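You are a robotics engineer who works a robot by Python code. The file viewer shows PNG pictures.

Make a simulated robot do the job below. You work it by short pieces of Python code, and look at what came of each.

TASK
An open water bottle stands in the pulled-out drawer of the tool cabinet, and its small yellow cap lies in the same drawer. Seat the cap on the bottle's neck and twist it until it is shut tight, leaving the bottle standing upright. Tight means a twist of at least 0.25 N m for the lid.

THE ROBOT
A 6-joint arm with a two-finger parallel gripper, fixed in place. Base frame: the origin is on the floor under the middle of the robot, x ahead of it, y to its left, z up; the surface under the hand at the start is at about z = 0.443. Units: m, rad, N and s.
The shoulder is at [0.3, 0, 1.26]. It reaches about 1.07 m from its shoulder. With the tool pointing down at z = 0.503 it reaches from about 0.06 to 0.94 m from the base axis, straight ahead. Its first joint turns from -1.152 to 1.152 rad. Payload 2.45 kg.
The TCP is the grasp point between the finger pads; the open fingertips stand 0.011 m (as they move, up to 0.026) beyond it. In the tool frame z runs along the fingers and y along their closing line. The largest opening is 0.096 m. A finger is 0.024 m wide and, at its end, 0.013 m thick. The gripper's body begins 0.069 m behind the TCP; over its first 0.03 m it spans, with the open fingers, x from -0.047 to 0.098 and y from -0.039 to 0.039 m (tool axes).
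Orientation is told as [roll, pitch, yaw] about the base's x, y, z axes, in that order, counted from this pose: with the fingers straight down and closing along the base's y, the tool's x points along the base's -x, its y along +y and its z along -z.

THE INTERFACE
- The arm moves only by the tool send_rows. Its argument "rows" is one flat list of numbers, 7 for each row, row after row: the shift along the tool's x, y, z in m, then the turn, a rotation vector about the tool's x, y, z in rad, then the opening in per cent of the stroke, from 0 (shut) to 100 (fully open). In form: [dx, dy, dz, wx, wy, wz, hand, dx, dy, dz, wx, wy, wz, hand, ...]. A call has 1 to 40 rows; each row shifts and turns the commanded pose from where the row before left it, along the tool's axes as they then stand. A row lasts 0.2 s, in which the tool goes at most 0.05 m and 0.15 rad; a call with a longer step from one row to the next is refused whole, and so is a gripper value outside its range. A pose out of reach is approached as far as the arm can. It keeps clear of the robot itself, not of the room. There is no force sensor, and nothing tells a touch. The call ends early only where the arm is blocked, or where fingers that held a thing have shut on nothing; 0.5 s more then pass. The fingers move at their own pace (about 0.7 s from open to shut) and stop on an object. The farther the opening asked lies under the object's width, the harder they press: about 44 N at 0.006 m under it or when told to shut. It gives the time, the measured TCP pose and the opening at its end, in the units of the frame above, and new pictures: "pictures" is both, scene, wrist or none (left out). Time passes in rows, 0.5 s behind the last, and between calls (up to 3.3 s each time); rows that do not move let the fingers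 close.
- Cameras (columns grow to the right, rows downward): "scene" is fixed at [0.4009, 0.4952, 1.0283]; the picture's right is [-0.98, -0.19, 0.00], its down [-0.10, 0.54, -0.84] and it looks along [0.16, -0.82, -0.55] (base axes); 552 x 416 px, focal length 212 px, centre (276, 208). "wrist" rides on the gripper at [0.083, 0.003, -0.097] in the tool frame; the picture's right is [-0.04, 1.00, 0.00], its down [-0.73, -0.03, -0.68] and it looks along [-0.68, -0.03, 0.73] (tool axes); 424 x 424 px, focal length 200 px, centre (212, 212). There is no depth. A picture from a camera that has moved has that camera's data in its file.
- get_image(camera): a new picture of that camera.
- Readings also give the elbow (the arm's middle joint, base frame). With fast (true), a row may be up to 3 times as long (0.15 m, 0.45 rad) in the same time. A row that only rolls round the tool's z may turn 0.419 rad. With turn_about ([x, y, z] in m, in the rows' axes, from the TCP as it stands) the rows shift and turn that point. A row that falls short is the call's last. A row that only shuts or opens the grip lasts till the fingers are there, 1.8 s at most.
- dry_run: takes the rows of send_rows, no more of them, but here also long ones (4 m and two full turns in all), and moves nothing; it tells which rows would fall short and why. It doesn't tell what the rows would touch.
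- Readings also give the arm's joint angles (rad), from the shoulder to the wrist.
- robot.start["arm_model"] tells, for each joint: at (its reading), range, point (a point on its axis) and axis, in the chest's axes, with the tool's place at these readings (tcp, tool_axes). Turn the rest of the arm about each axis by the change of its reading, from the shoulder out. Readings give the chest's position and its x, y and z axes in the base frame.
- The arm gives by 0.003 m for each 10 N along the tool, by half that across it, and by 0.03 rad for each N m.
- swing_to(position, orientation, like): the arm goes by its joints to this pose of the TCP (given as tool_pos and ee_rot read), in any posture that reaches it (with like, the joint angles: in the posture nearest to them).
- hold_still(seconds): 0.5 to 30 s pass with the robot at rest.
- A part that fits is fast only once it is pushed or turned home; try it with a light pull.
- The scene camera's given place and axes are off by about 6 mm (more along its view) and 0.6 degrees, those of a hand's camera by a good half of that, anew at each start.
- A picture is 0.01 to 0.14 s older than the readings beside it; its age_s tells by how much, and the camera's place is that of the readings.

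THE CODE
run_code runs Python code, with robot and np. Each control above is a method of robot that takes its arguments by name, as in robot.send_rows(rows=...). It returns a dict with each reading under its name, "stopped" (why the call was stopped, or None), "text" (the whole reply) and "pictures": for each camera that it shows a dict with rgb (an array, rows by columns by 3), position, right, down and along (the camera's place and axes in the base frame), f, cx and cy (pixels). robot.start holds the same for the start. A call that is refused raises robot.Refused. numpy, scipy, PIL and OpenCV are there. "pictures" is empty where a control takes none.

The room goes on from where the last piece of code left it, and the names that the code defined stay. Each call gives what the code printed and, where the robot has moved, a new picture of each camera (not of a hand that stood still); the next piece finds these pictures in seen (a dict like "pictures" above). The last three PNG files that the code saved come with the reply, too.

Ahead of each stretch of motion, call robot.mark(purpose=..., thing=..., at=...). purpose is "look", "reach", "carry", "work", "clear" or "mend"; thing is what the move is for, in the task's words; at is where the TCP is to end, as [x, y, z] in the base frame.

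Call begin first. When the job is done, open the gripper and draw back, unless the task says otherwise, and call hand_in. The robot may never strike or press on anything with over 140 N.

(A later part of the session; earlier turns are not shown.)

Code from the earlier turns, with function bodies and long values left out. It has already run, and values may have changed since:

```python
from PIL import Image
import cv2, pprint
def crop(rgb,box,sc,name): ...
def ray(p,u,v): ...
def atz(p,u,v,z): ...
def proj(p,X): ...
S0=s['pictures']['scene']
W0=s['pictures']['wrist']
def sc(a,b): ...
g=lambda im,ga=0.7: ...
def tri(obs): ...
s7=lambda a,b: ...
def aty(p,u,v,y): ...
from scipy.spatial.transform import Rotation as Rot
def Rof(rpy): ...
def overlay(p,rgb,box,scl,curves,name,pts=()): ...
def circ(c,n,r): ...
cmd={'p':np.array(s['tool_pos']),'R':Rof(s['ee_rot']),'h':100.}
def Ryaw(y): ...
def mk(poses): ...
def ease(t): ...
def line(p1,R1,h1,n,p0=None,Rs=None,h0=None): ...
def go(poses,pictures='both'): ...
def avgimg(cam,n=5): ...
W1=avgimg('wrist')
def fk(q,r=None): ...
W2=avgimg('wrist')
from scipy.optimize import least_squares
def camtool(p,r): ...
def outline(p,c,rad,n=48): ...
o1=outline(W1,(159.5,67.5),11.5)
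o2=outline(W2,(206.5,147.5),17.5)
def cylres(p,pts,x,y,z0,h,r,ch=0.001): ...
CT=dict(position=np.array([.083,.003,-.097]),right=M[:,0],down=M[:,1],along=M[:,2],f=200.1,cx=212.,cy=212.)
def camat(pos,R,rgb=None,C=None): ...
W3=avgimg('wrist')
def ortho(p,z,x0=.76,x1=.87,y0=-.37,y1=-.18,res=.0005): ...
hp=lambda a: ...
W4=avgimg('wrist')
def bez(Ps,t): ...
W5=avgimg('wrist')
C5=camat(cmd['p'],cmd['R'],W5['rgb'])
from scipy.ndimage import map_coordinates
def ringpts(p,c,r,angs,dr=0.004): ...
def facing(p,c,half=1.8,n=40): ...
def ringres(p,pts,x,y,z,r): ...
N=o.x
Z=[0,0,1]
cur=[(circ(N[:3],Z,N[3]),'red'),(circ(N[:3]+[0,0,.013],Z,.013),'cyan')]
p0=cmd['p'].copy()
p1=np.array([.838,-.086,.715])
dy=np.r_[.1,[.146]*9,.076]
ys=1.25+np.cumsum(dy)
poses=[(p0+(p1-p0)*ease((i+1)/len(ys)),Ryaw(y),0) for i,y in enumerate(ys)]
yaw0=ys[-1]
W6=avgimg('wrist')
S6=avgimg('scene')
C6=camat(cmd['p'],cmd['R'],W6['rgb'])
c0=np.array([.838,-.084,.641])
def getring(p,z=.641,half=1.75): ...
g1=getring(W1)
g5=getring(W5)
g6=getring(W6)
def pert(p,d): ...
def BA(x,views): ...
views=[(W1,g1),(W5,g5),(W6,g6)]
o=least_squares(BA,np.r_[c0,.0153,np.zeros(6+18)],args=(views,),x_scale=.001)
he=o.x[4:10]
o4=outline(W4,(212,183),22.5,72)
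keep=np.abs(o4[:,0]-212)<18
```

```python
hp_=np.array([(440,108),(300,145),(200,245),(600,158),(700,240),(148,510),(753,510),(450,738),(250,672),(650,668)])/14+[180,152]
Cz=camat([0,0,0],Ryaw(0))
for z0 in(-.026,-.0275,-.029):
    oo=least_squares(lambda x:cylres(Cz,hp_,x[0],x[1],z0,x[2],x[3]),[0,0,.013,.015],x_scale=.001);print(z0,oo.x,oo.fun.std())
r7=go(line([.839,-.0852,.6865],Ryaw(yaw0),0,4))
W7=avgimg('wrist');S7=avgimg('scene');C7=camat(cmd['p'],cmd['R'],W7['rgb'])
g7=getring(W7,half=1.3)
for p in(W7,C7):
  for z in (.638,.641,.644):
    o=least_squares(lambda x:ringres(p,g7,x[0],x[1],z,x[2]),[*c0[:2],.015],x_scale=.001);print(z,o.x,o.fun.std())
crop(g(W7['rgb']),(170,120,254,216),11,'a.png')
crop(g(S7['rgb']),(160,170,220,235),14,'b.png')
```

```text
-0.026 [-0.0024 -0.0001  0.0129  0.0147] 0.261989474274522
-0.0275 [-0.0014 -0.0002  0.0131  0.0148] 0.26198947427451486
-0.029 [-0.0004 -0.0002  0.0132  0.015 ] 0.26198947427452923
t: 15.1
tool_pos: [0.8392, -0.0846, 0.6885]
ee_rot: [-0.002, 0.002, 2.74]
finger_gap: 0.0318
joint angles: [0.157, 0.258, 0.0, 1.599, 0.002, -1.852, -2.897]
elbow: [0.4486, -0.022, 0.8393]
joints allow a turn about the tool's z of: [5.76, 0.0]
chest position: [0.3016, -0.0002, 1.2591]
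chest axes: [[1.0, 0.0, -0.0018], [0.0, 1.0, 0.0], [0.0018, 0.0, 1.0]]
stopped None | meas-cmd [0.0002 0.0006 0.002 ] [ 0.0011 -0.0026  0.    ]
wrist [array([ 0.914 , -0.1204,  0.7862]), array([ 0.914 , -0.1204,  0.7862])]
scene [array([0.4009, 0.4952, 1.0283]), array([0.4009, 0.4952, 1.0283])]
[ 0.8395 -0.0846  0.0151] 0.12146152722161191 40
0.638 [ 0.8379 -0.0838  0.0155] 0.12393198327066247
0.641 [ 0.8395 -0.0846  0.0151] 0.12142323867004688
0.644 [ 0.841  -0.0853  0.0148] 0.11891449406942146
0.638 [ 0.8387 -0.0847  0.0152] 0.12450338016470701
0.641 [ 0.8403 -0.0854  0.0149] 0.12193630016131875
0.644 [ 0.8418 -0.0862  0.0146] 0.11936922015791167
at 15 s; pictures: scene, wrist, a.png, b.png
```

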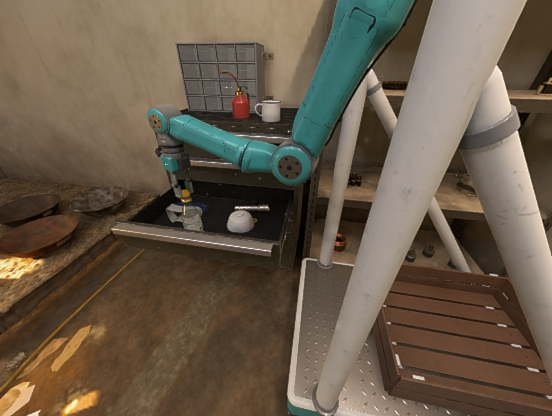

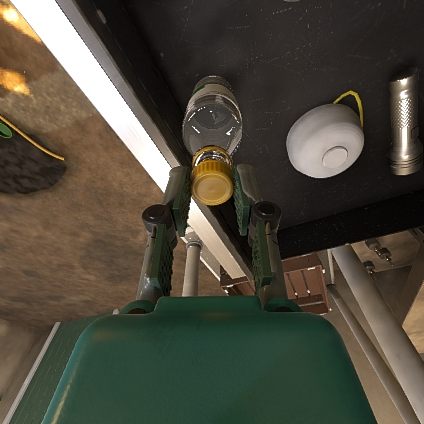

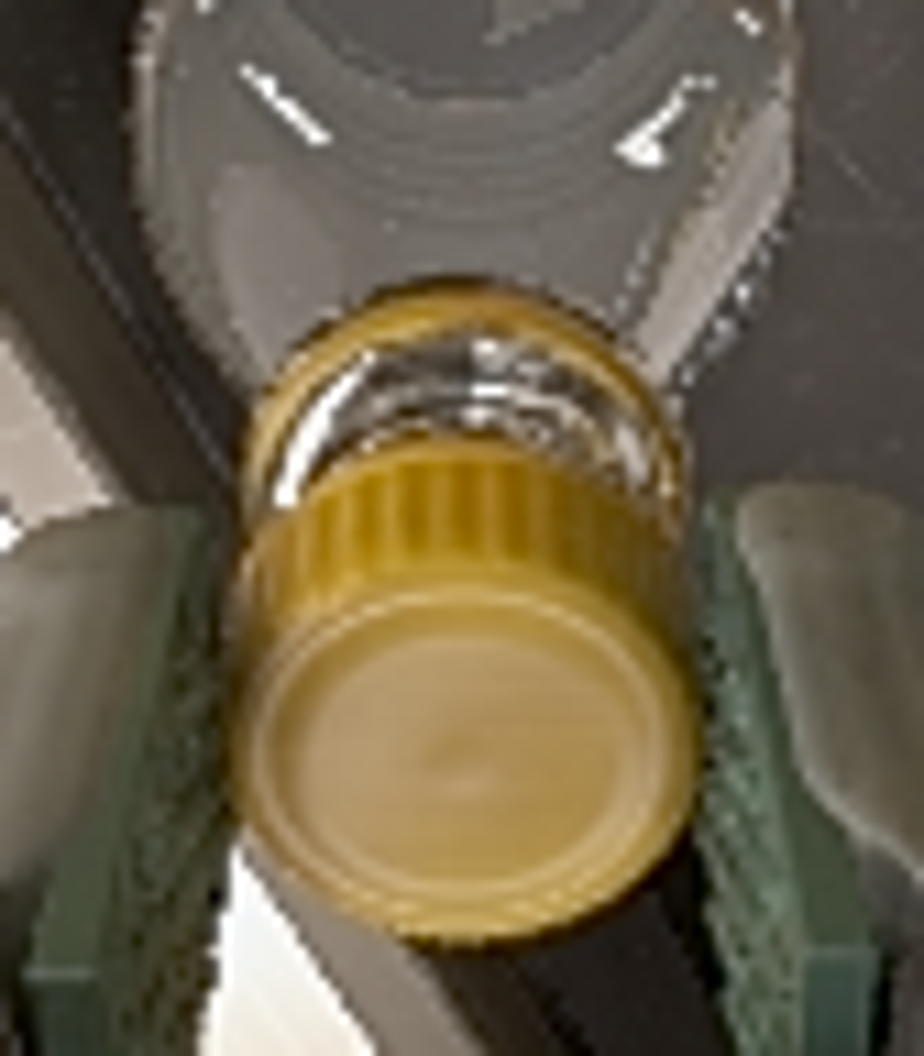

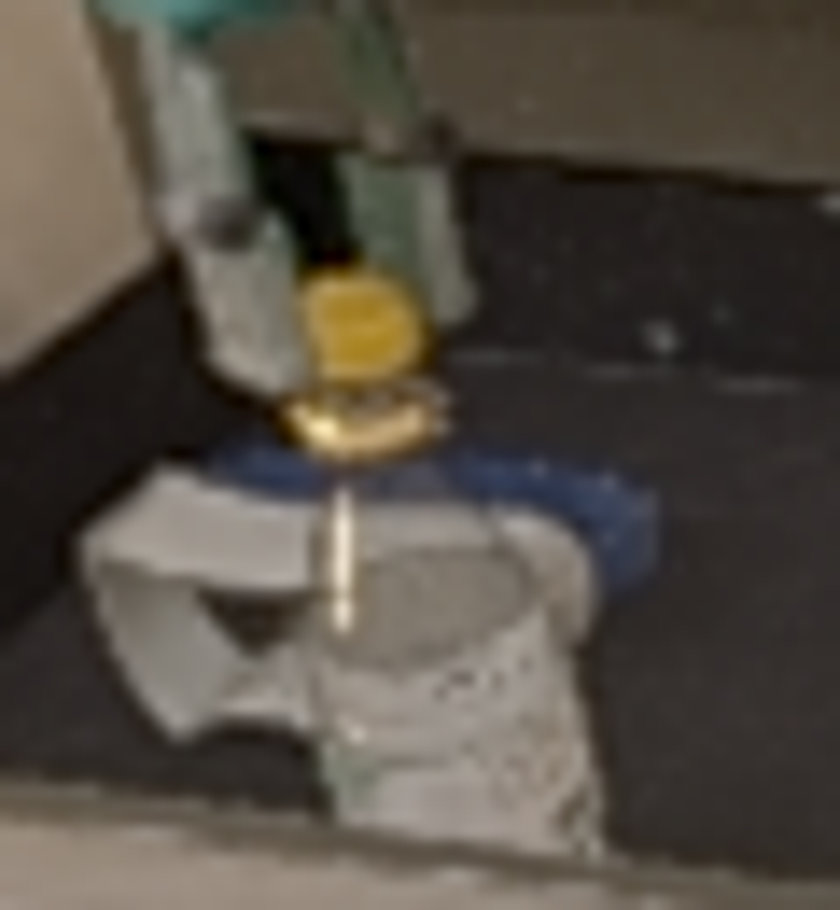

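```python
V={'0':dict(W0),'1':W1,'2':W2,'3':W3,'4':W4,'5':W5,'6':W6,'7':W7}
X0,X1,Y0,Y1,RES=.55,1.10,-.43,-.02,.001
O={k:ortho(p,.443,X0,X1,Y0,Y1,RES) for k,p in V.items()}
def sh(a): return np.clip(g(np.clip(a,0,255),.6)*1.3,0,255).astype(np.uint8)
Image.fromarray(np.vstack([np.hstack([sh(O[k]) for k in '124']),np.hstack([sh(O[k]) for k in '567'])])).save('a.png')
```

```text
at 15 s; pictures: a.png
```

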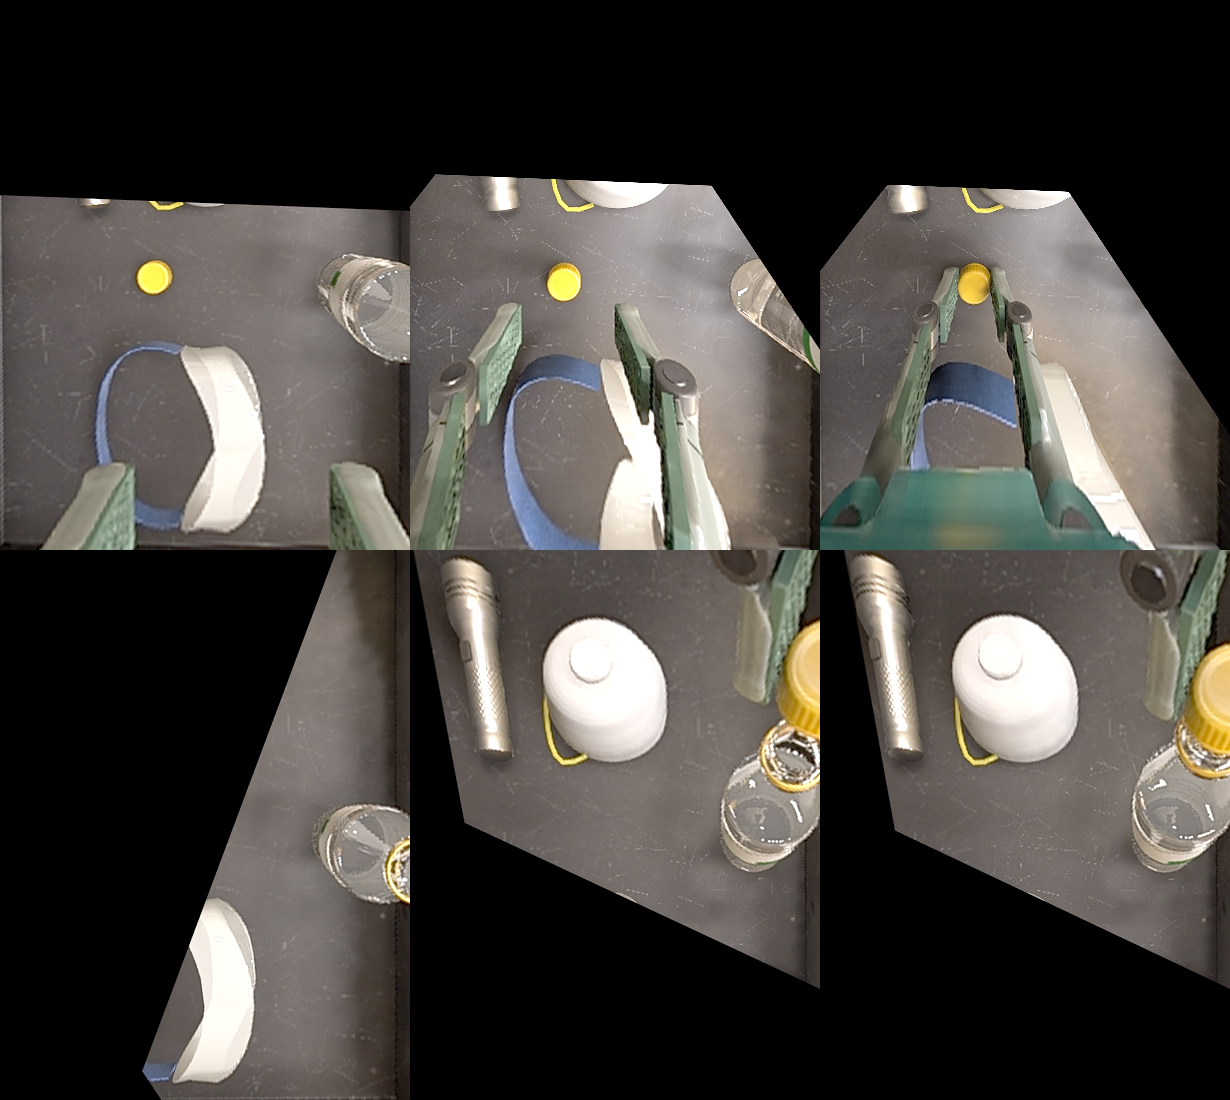

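```python
import itertools
def prep(a):
    gr=a.mean(2);med=cv2.medianBlur(np.clip(gr,0,255).astype(np.uint8),7).astype(np.float32)
    grad=np.hypot(cv2.Sobel(med,-1,1,0),cv2.Sobel(med,-1,0,1))/8
    sat=cv2.GaussianBlur(a.max(2)-a.min(2),(0,0),1.5)
    bad=(grad>2.2)|(med<5)|(med>110)|(sat>14)
    bad=cv2.dilate(bad.astype(np.uint8),np.ones((7,7)))>0
    h=cv2.GaussianBlur(gr,(0,0),1.3)-cv2.GaussianBlur(gr,(0,0),4)
    return h.astype(np.float32),bad
Hh={k:prep(a) for k,a in O.items()}
Mt=[];hw=17;sr=8
for a,b in itertools.combinations('01234567',2):
    cnt=0
    for i in range(30,520,16):
        for j in range(30,380,16):
            if Hh[a][1][i-hw:i+hw+1,j-hw:j+hw+1].any() or Hh[b][1][i-hw:i+hw+1,j-hw:j+hw+1].any(): continue
            rr=cv2.matchTemplate(Hh[b][0][i-hw-sr:i+hw+sr+1,j-hw-sr:j+hw+sr+1],Hh[a][0][i-hw:i+hw+1,j-hw:j+hw+1],cv2.TM_CCOEFF_NORMED)
            k,l=np.unravel_index(rr.argmax(),rr.shape)
            if rr.max()<.68 or min(k,l)==0 or max(k,l)==2*sr: continue
            Hs=np.array([[rr[k+1,l]+rr[k-1,l]-2*rr[k,l],(rr[k+1,l+1]+rr[k-1,l-1]-rr[k+1,l-1]-rr[k-1,l+1])/4],[0,rr[k,l+1]+rr[k,l-1]-2*rr[k,l]]]);Hs[1,0]=Hs[0,1]
            if np.linalg.eigvalsh(-Hs)[0]<.04: continue
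            d=-np.linalg.solve(Hs,[(rr[k+1,l]-rr[k-1,l])/2,(rr[k,l+1]-rr[k,l-1])/2])+[k-sr,l-sr]
            Mt.append((a,b,proj(V[a],[X0+i*RES,Y0+j*RES,.443]),proj(V[b],[X0+(i+d[0])*RES,Y0+(j+d[1])*RES,.443])));cnt+=1
    print(a+b,cnt,end='; ')
def atzv(p,uv,z):
    d=p['along']+np.outer((uv[:,0]-p['cx'])/p['f'],p['right'])+np.outer((uv[:,1]-p['cy'])/p['f'],p['down'])
    return p['position']+d*((z-p['position'][2])/d[:,2])[:,None]
def ringres(p,pts,x,y,z,r):
    X=atzv(p,pts,z);return (np.hypot(X[:,0]-x,X[:,1]-y)-r)*1000
G={}
for a,b,ua,ub in Mt: G.setdefault((a,b),[]).append(np.r_[ua,ub])
G={k:np.array(v) for k,v in G.items()}
rings={'1':g1,'5':g5,'6':g6,'7':g7}
def cams(x): return {k:pert(pert(V[k],x[11+6*i:17+6*i]),x[5:11]) for i,k in enumerate('01234567')}
def BA2(x):
    cs=cams(x);D=x[11:].reshape(-1,6);res=[x[5:8]/.002,x[8:11]/.004,(D[:,:3]/.0006).ravel(),(D[:,3:]/.0015).ravel()]
    for (a,b),v in G.items():
        e=(atzv(cs[a],v[:,:2],x[4])-atzv(cs[b],v[:,2:],x[4]))[:,:2].ravel()/.0005
        res.append(np.sign(e)*np.sqrt(np.log1p(e*e)))
    for k,gp in rings.items(): res.append(ringres(cs[k],gp,*x[:4])/.4)
    return np.concatenate(res)
ob=least_squares(BA2,np.r_[c0,.0153,.443,np.zeros(54)],x_scale=.001);print('\n',ob.x[:11],'\n',ob.x[11:].reshape(-1,6),ob.fun.std());print(np.sqrt(np.diag(np.linalg.inv(ob.jac.T@ob.jac)))[:11])
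cs=cams(ob.x)
for k,gp in rings.items(): print(k,ringres(cs[k],gp,*ob.x[:4]).std())
for k,oo in(('1',o1),('2',o2),('4',hp_)):
    o=least_squares(lambda x:cylres(cs[k],oo,x[0],x[1],ob.x[4],x[2],x[3]),[.827,-.273,.013,.015],x_scale=.001);print(k,o.x,o.fun.std())
Mx=lambda p:np.c_[p['right'],p['down'],p['along']]
capc=Mx(cs['4']).T@(np.r_[o.x[:2],ob.x[4]]-cs['4']['position'])
capnow=cs['7']['position']+Mx(cs['7'])@capc
print('cap bottom now',capnow,'neck-cap',ob.x[:3]-capnow,'cap axis',Mx(cs['7'])@Mx(cs['4']).T@[0,0,1])
```

```text
01 48; 02 6; 03 6; 04 6; 05 38; 06 0; 07 0; 12 43; 13 15; 14 18; 15 46; 16 41; 17 41; 23 16; 24 15; 25 6; 26 24; 27 22; 34 13; 35 0; 36 0; 37 0; 45 0; 46 4; 47 3; 56 19; 57 18; 67 97; 
 [ 0.8387 -0.0845  0.6443  0.0151  0.4444  0.0008  0.0008  0.0008 -0.0053
 -0.0039 -0.0022] 
 [[-0.0002 -0.0003  0.0001  0.0006  0.0006 -0.0005]
 [-0.0002  0.0012 -0.0009 -0.0011 -0.001  -0.0003]
 [-0.0003 -0.0004  0.001  -0.0006  0.0007 -0.0013]
 [ 0.0002  0.0001  0.0003  0.001   0.0001 -0.0003]
 [ 0.0004  0.0002 -0.0009 -0.0009 -0.0008  0.0005]
 [ 0.0003 -0.0007  0.0004 -0.0002  0.0006  0.0008]
 [-0.0002 -0.0001 -0.0002  0.0002 -0.0018  0.0007]
 [ 0.      0.0001  0.0003  0.0002  0.0012  0.0001]] 0.3173104063674767
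[0.0003 0.0003 0.0021 0.0001 0.0021 0.0003 0.0014 0.0015 0.0008 0.0019
 0.002 ]
1 0.15658838143670495
5 0.12009281810907411
6 0.09936404579269775
7 0.14297509146216159
1 [ 0.8292 -0.2756  0.0162  0.0151] 0.17258025708652652
2 [ 0.8296 -0.2762  0.0126  0.0154] 0.29377158374135426
4 [ 0.8288 -0.2756  0.0131  0.0148] 0.26519015557607656
cap bottom now [ 0.839 -0.085  0.662] neck-cap [-0.0003  0.0004 -0.0177] cap axis [-0.0039 -0.0011  0.9999]
at 15 s; pictures: none, as the robot has not moved
```

```python
NK=ob.x[:4].copy();he=ob.x[5:11]
def relring(W,half=1.0):
    # ring in the frame of view 7's camera (tool frame fixed)
    p=dict(cs['7']);p['rgb']=W['rgb'];return p
pn=np.array([.8387,-.0848,.6715])
robot.mark(purpose='carry',thing='yellow cap',at=list(pn))
r8=go(line(pn,Ryaw(yaw0),0,5))
W8=avgimg('wrist');S8=avgimg('scene')
crop(g(W8['rgb']),(170,120,254,216),11,'a.png')
crop(g(S8['rgb']),(160,170,220,235),14,'b.png')
def locate(W,refs='1567'):
    Hn=prep(ortho(W,.443,X0,X1,Y0,Y1,RES));P_=[];U_=[]
    for a in refs:
      for i in range(30,520,16):
        for j in range(30,380,16):
            if Hh[a][1][i-hw:i+hw+1,j-hw:j+hw+1].any() or Hn[1][i-hw:i+hw+1,j-hw:j+hw+1].any(): continue
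            rr=cv2.matchTemplate(Hn[0][i-hw-sr:i+hw+sr+1,j-hw-sr:j+hw+sr+1],Hh[a][0][i-hw:i+hw+1,j-hw:j+hw+1],cv2.TM_CCOEFF_NORMED)
            k,l=np.unravel_index(rr.argmax(),rr.shape)
            if rr.max()<.68 or min(k,l)==0 or max(k,l)==2*sr: continue
            Hs=np.array([[rr[k+1,l]+rr[k-1,l]-2*rr[k,l],(rr[k+1,l+1]+rr[k-1,l-1]-rr[k+1,l-1]-rr[k-1,l+1])/4],[0,rr[k,l+1]+rr[k,l-1]-2*rr[k,l]]]);Hs[1,0]=Hs[0,1]
            if np.linalg.eigvalsh(-Hs)[0]<.04: continue
            d=-np.linalg.solve(Hs,[(rr[k+1,l]-rr[k-1,l])/2,(rr[k,l+1]-rr[k,l-1])/2])+[k-sr,l-sr]
            P_.append(atzv(cs[a],proj(V[a],[X0+i*RES,Y0+j*RES,.443])[None],ob.x[4])[0]);U_.append(proj(W,[X0+(i+d[0])*RES,Y0+(j+d[1])*RES,.443]))
    P_=np.array(P_);U_=np.array(U_)
    o=least_squares(lambda d:np.r_[d[:3]/.0007,d[3:]/.0015,((proj(pert(pert(W,d),he),P_)-U_)/.25).ravel()],np.zeros(6),x_scale=.001,loss='soft_l1')
    c=pert(pert(W,o.x),he);cb=c['position']+Mx(c)@capc
    print(len(P_),'pts; corr',o.x,'cap bottom',cb,'minus ring',cb-NK[:3]);return c
c8=locate(W8)
```

```text
t: 16.2
tool_pos: [0.8397, -0.0841, 0.6771]
ee_rot: [0.0, 0.002, 2.74]
finger_gap: 0.0318
joint angles: [0.155, 0.255, 0.0, 1.574, 0.0, -1.824, -2.896]
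elbow: [0.449, -0.0233, 0.8398]
joints allow a turn about the tool's z of: [5.76, 0.0]
chest position: [0.3022, 0.0004, 1.26]
chest axes: [[1.0, 0.0, -0.0016], [0.0, 1.0, 0.0], [0.0016, 0.0, 1.0]]
stopped None | meas-cmd [0.001  0.0007 0.0056] [-0.0008 -0.0018  0.    ]
wrist [array([ 0.914 , -0.1193,  0.7752]), array([ 0.914 , -0.1193,  0.7752])]
scene [array([0.4009, 0.4952, 1.0283]), array([0.4009, 0.4952, 1.0283])]
243 pts; corr [ 0.0008 -0.0001  0.0001  0.0003  0.0004 -0.0012] cap bottom [ 0.8389 -0.0848  0.651 ] minus ring [ 0.0002 -0.0003  0.0066]
at 16 s; pictures: scene, wrist, a.png, b.png
```

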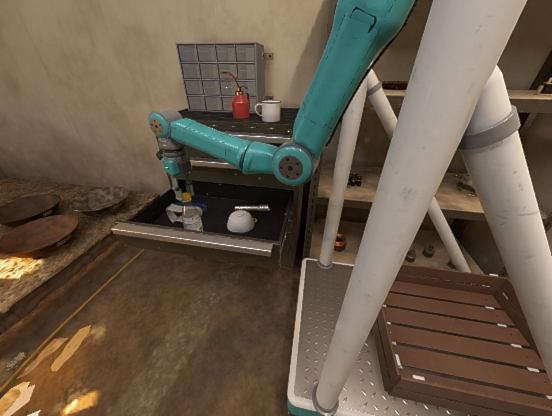

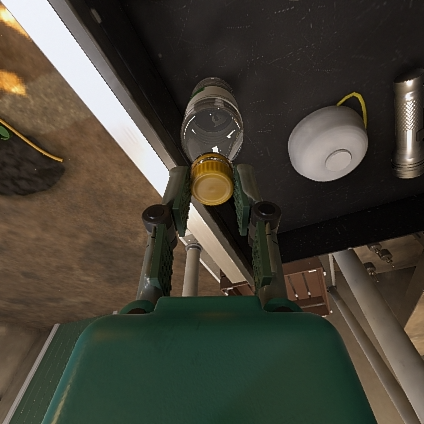

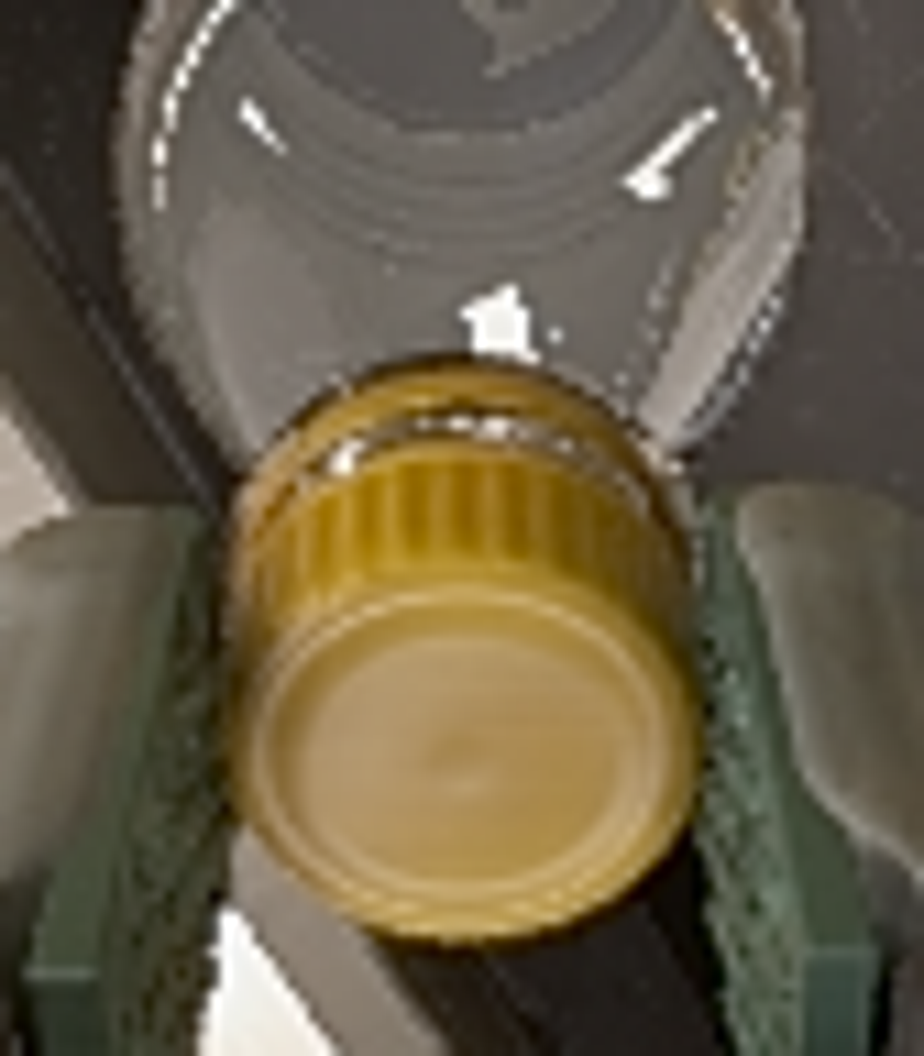

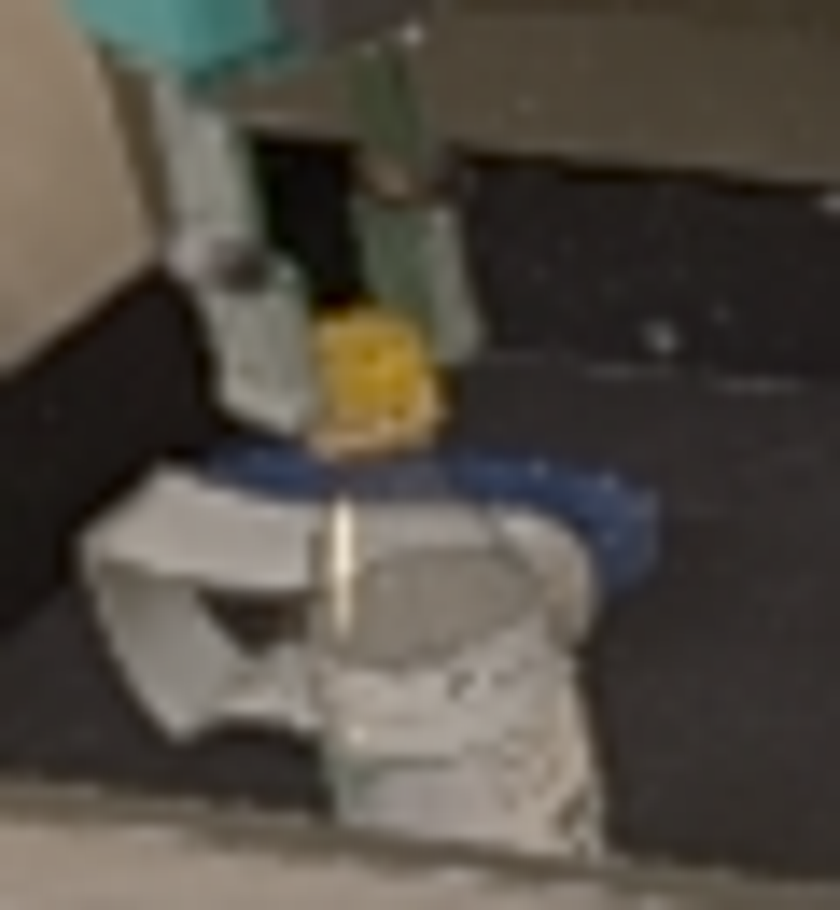

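```python
yaw=yaw0
def twist(ang,dz,step=.146,h=0):
    global yaw
    n=int(np.ceil(abs(ang)/step));p0=cmd['p'].copy();y0=yaw
    poses=[(p0+np.array([0,0,dz*(i+1)/n]),Ryaw(y0-ang*(i+1)/n),h) for i in range(n)]
    r=go(poses);yaw=y0-ang;return r
def look():
    W=avgimg('wrist');S=avgimg('scene')
    crop(g(W['rgb']),(160,65,264,216),7,'a.png')
    a=np.hstack([g(S8['rgb'])[185:235,165:210],g(S['rgb'])[185:235,165:210]]);crop(a,(0,0,90,50),14,'b.png')
    try:c=locate(W)
    except Exception as e:print('no locate',e);c=pert(W,np.r_[he])
    return W,S,c
robot.mark(purpose='work',thing='yellow cap',at=[.8387,-.0848,.673])
r9=twist(2.9,-.002)
W9,S9,c9=look()
```

```text
t: 20.6
tool_pos: [0.84, -0.0828, 0.6752]
ee_rot: [0.009, -0.001, -0.156]
finger_gap: 0.0318
joint angles: [0.157, 0.255, 0.0, 1.569, 0.009, -1.822, 0.003]
elbow: [0.4513, -0.0234, 0.8415]
joints allow a turn about the tool's z of: [2.967, -2.967]
chest position: [0.3022, 0.0004, 1.26]
chest axes: [[1.0, 0.0, -0.0016], [0.0, 1.0, 0.0], [0.0016, 0.0, 1.0]]
stopped None | meas-cmd [0.0013 0.002  0.0057] [ 0.0087 -0.0024  0.004 ]
wrist [array([ 0.7584, -0.0678,  0.7722]), array([ 0.7584, -0.0678,  0.7722])]
scene [array([0.4009, 0.4952, 1.0283]), array([0.4009, 0.4952, 1.0283])]
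193 pts; corr [ 0.     -0.0001 -0.0011  0.0007  0.0017 -0.0004] cap bottom [ 0.8393 -0.0824  0.6491] minus ring [0.0006 0.0022 0.0047]
at 21 s; pictures: scene, wrist, a.png, b.png
```

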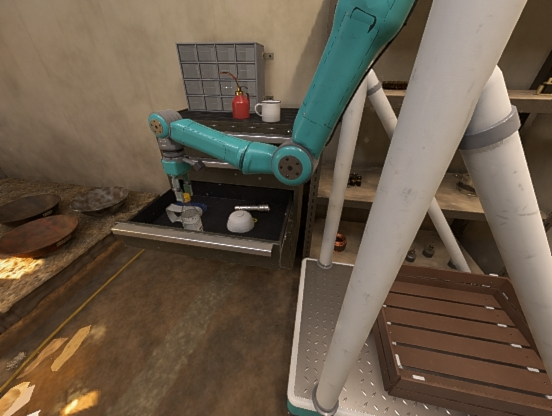

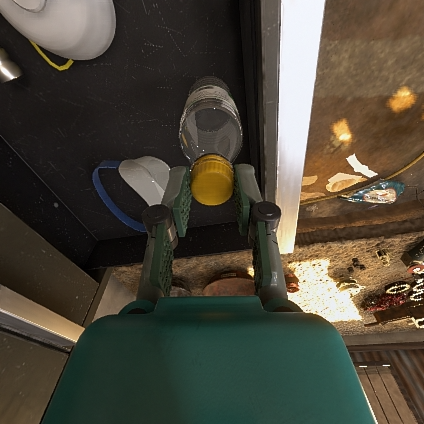

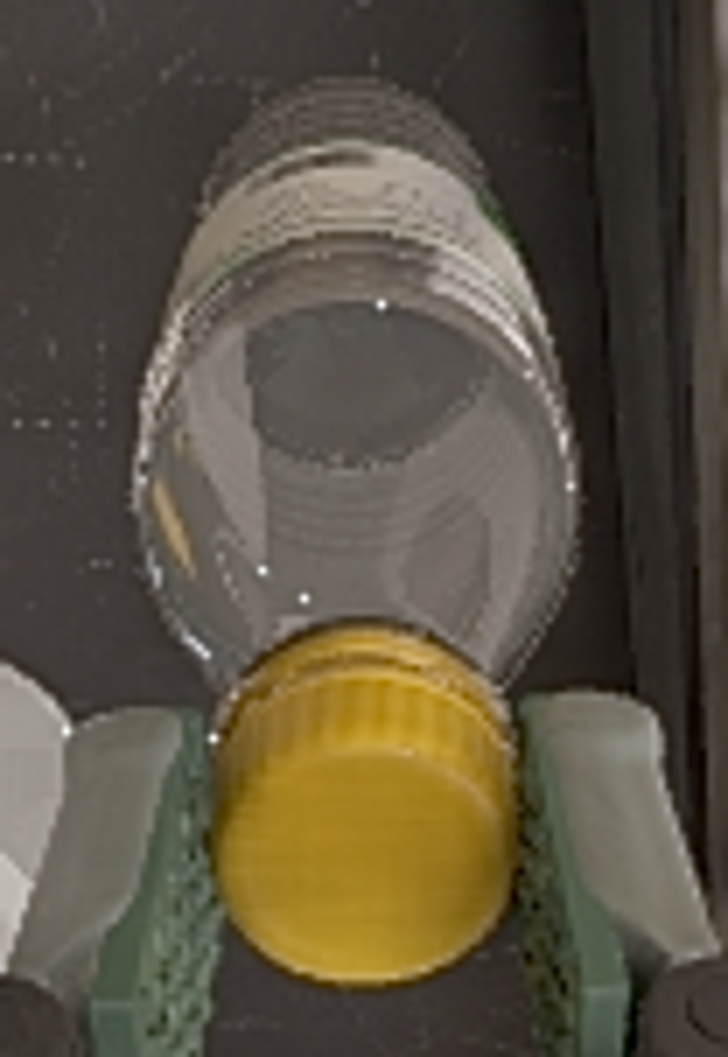

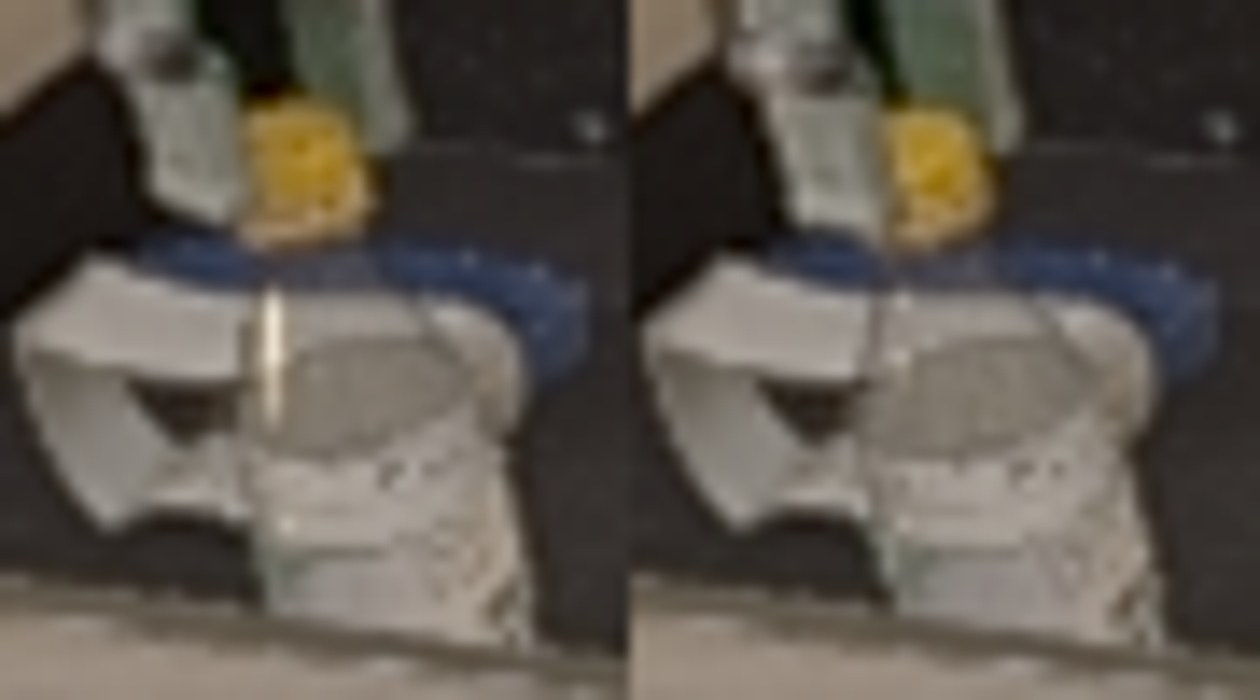

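```python
def twist(ang,d,step=.146,h=0):
    global yaw
    n=int(np.ceil(abs(ang)/step));p0=cmd['p'].copy();y0=yaw
    poses=[(p0+np.array(d)*(i+1)/n,Ryaw(y0-ang*(i+1)/n),h) for i in range(n)]
    r=go(poses);yaw=y0-ang;return r
r10=twist(2.0,[-.0003,-.001,-.0035])
W10,S10,c10=look()
```

```text
t: 23.7
tool_pos: [0.8406, -0.0847, 0.6737]
ee_rot: [0.018, 0.001, -2.151]
finger_gap: 0.0318
joint angles: [0.152, 0.246, 0.0, 1.576, -0.007, -1.803, 1.997]
elbow: [0.4468, -0.0236, 0.8372]
joints allow a turn about the tool's z of: [0.873, -4.887]
chest position: [0.3021, 0.0004, 1.26]
chest axes: [[1.0, 0.0, -0.0015], [0.0, 1.0, 0.0], [0.0015, 0.0, 1.0]]
stopped None | meas-cmd [0.0022 0.0011 0.0077] [-0.0091 -0.0156  0.009 ]
wrist [array([ 0.8851, -0.0148,  0.7715]), array([ 0.8851, -0.0148,  0.7715])]
scene [array([0.4009, 0.4952, 1.0283]), array([0.4009, 0.4952, 1.0283])]
109 pts; corr [ 0.0008  0.      0.0001  0.0018  0.0023 -0.0007] cap bottom [ 0.84   -0.0845  0.6475] minus ring [0.0013 0.     0.0032]
at 24 s; pictures: scene, wrist, a.png, b.png
```

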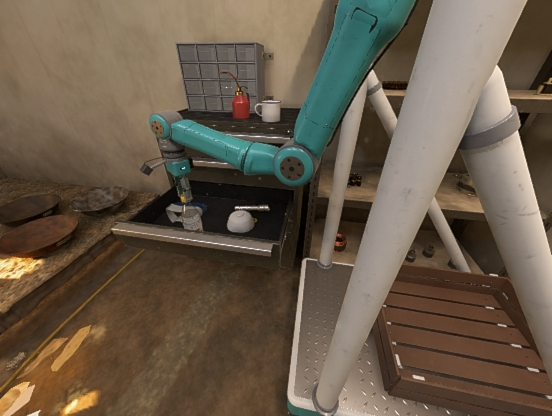

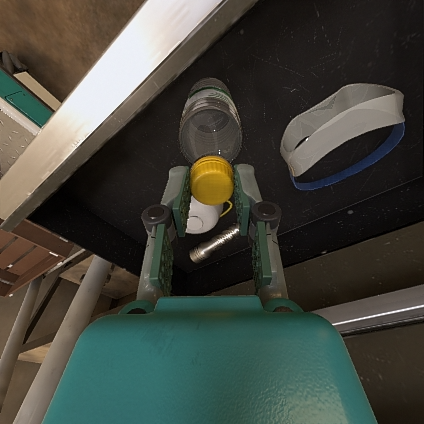

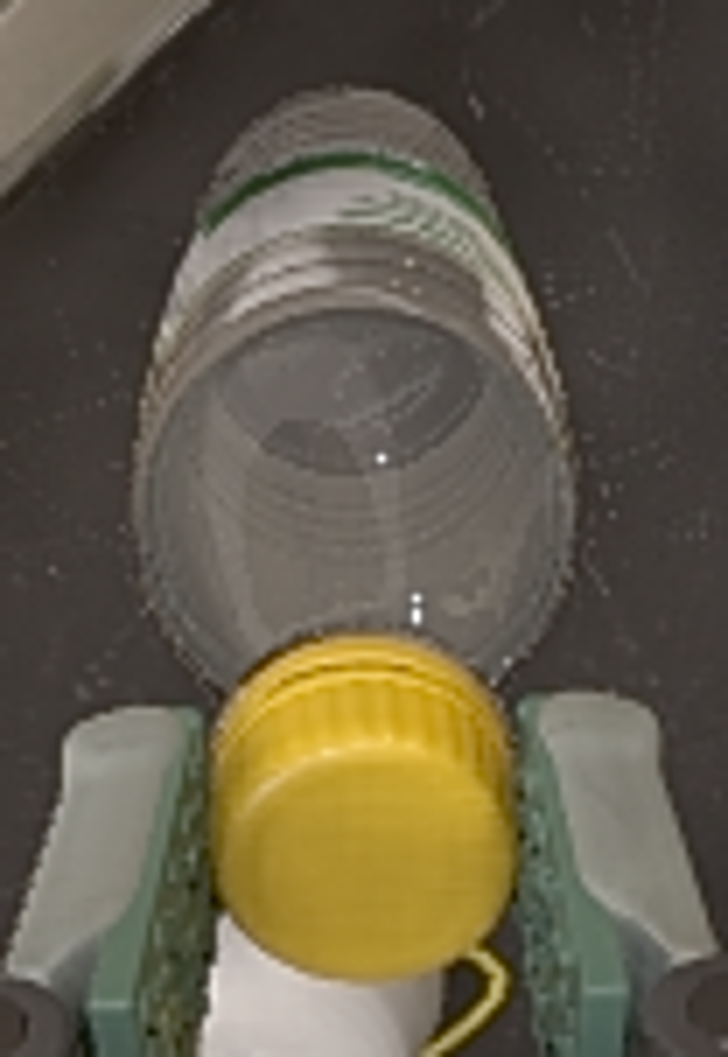

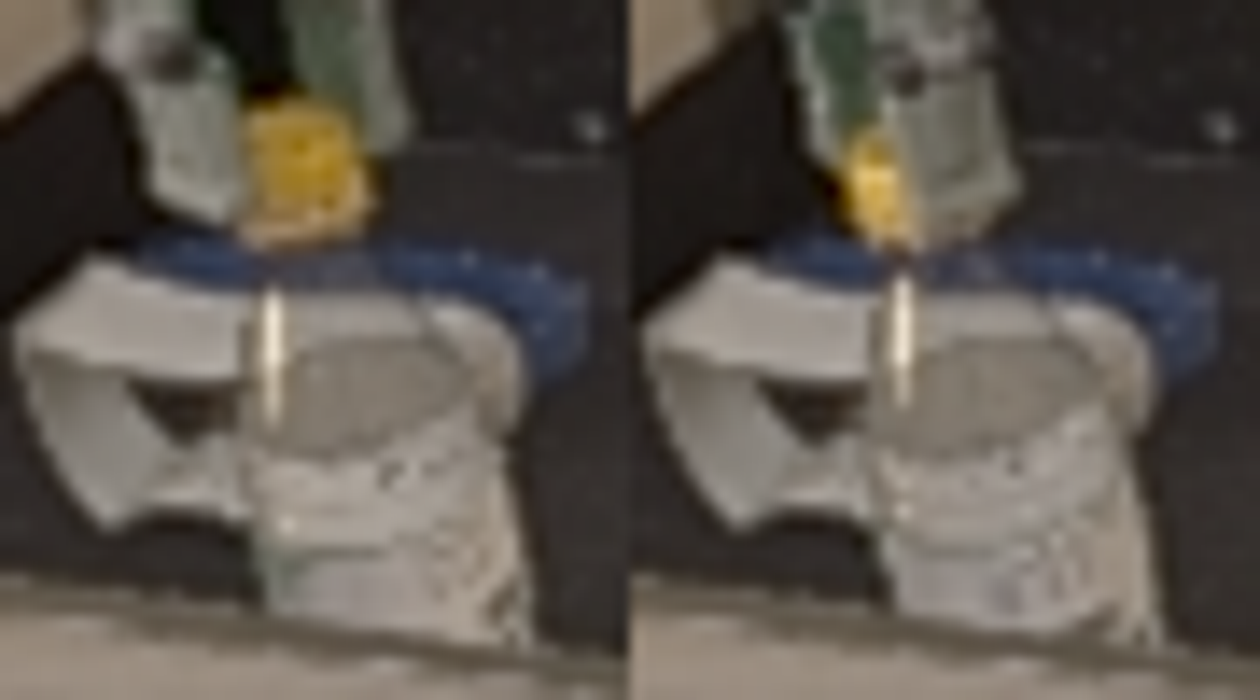

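```python
def unwrap(c,rgb,cx=NK[0],cy=NK[1],r=.0315,z0=.445,z1=.58):
    th,zz=np.meshgrid(np.radians(np.arange(0,360,1/3)),np.arange(z1,z0,-.001))
    X=np.c_[cx+r*np.cos(th.ravel()),cy+r*np.sin(th.ravel()),zz.ravel()]
    uv=proj(c,X).reshape(*th.shape,2).astype(np.float32)-.5
    im=cv2.remap(np.asarray(rgb,np.float32),uv[...,0],uv[...,1],cv2.INTER_CUBIC)
    vis=((c['position'][:2]-X[:,:2])*(X[:,:2]-[cx,cy])).sum(1).reshape(th.shape)>0
    return np.clip(im,0,255)*vis[...,None]
L_=[unwrap(cs['1'],W1['rgb']),unwrap(cs['5'],W5['rgb']),unwrap(c8,W8['rgb']),unwrap(c9,W9['rgb']),unwrap(c10,W10['rgb'])]
Sx=dict(S0);d=np.array([150+503/14,180+268/14])-proj(S0,NK[:3]);print(d);Sx['cx']=S0['cx']+d[0];Sx['cy']=S0['cy']+d[1]
L_+=[unwrap(Sx,q['rgb']) for q in(S8,S9,S10)]
Image.fromarray(g(np.vstack(L_)).astype(np.uint8)).save('a.png')
a=np.hstack([np.clip((q['rgb'][208:234,178:208]-70)*2.2,0,255) for q in(S7,S9,S10)]);crop(a,(0,0,90,26),14,'b.png')
```

```text
[-0.1085  0.8301]
at 24 s; pictures: a.png, b.png
```

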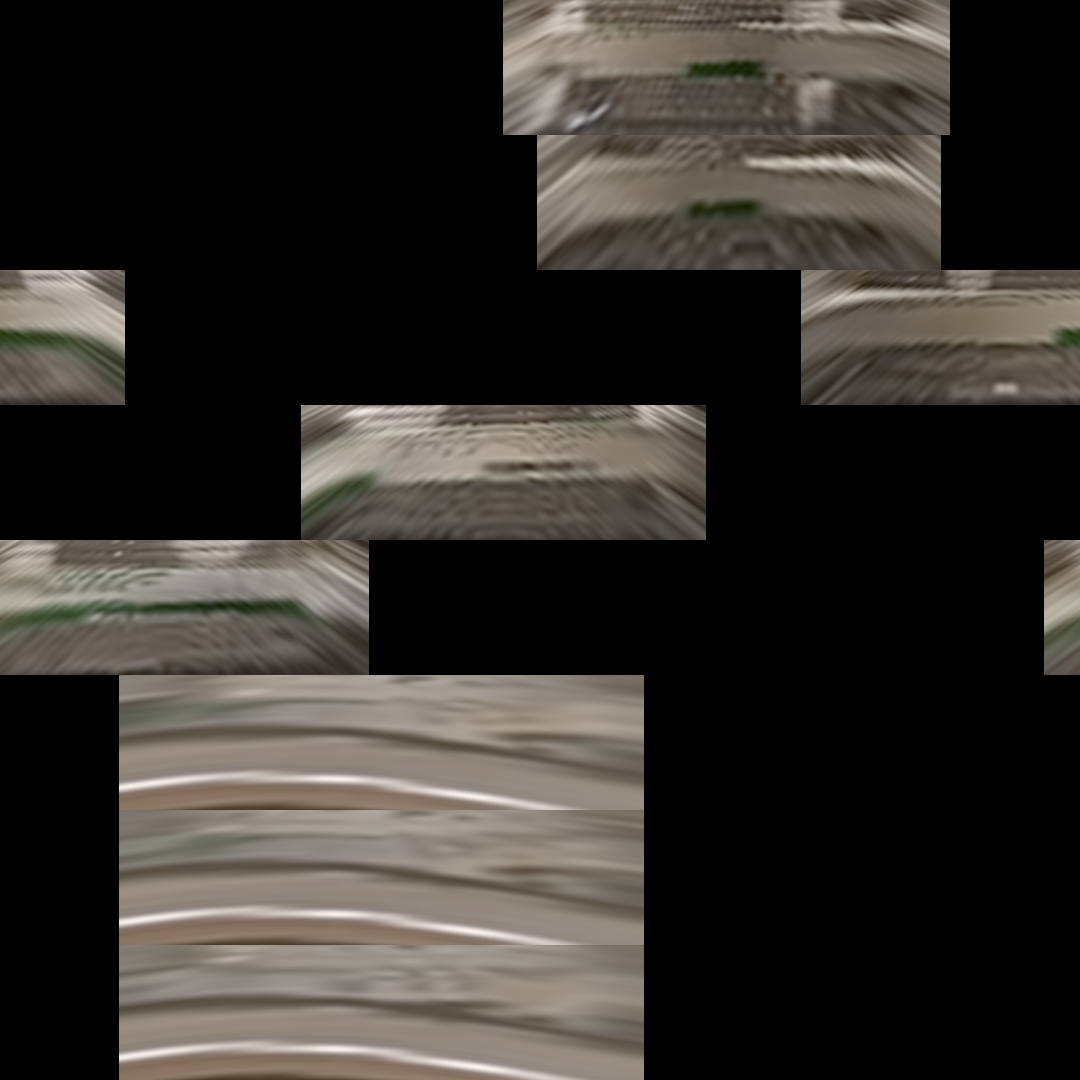

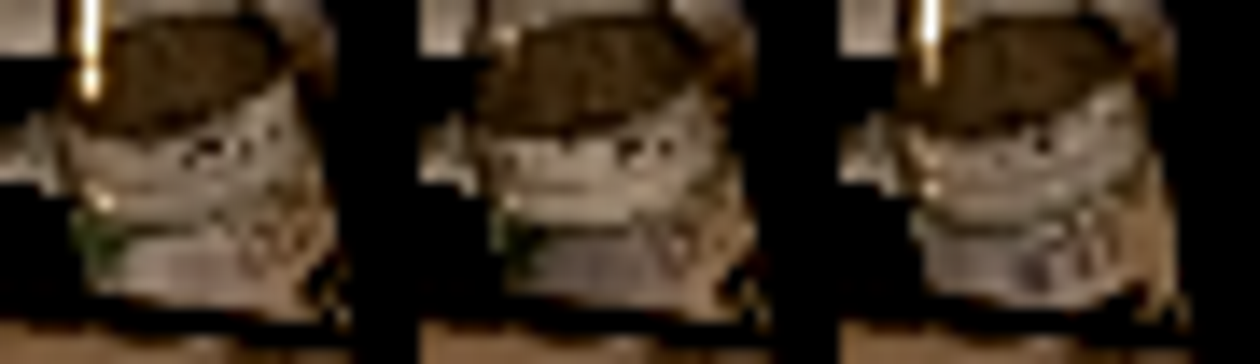

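```python
p0=cmd['p'].copy();p1=p0+[-.0008,0,-.007]
poses=line(p1,Ryaw(yaw),0,4)+[(p1,Ryaw(yaw-a),0) for a in(.04,.11,.18,.25,.30)]
r11=go(poses);yaw-=.30
W11,S11,c11=look()
L_=[unwrap(c9,W9['rgb']),unwrap(c10,W10['rgb']),unwrap(c11,W11['rgb'])]
crop(g(np.vstack(L_)),(0,0,540,405),2,'c.png')
```

```text
t: 25.7
tool_pos: [0.8415, -0.0861, 0.6733]
ee_rot: [0.014, 0.005, -2.45]
finger_gap: 0.0318
joint angles: [0.154, 0.251, 0.0, 1.569, -0.005, -1.805, 2.297]
elbow: [0.4513, -0.0229, 0.8407]
joints allow a turn about the tool's z of: [0.698, -5.236]
chest position: [0.3017, 0.0005, 1.2601]
chest axes: [[1.0, 0.0, -0.0012], [0.0, 1.0, -0.0001], [0.0012, 0.0001, 1.0]]
stopped None | meas-cmd [ 0.0039 -0.0003  0.0143] [-0.0077 -0.0127  0.01  ]
wrist [array([ 0.9052, -0.0341,  0.7705]), array([ 0.9052, -0.0341,  0.7705])]
scene [array([0.4009, 0.4952, 1.0283]), array([0.4009, 0.4952, 1.0283])]
105 pts; corr [-0.0004  0.0004 -0.0009 -0.0006 -0.0012 -0.    ] cap bottom [ 0.841  -0.085   0.6471] minus ring [ 0.0023 -0.0004  0.0028]
at 26 s; pictures: scene, wrist, a.png, b.png, c.png
```

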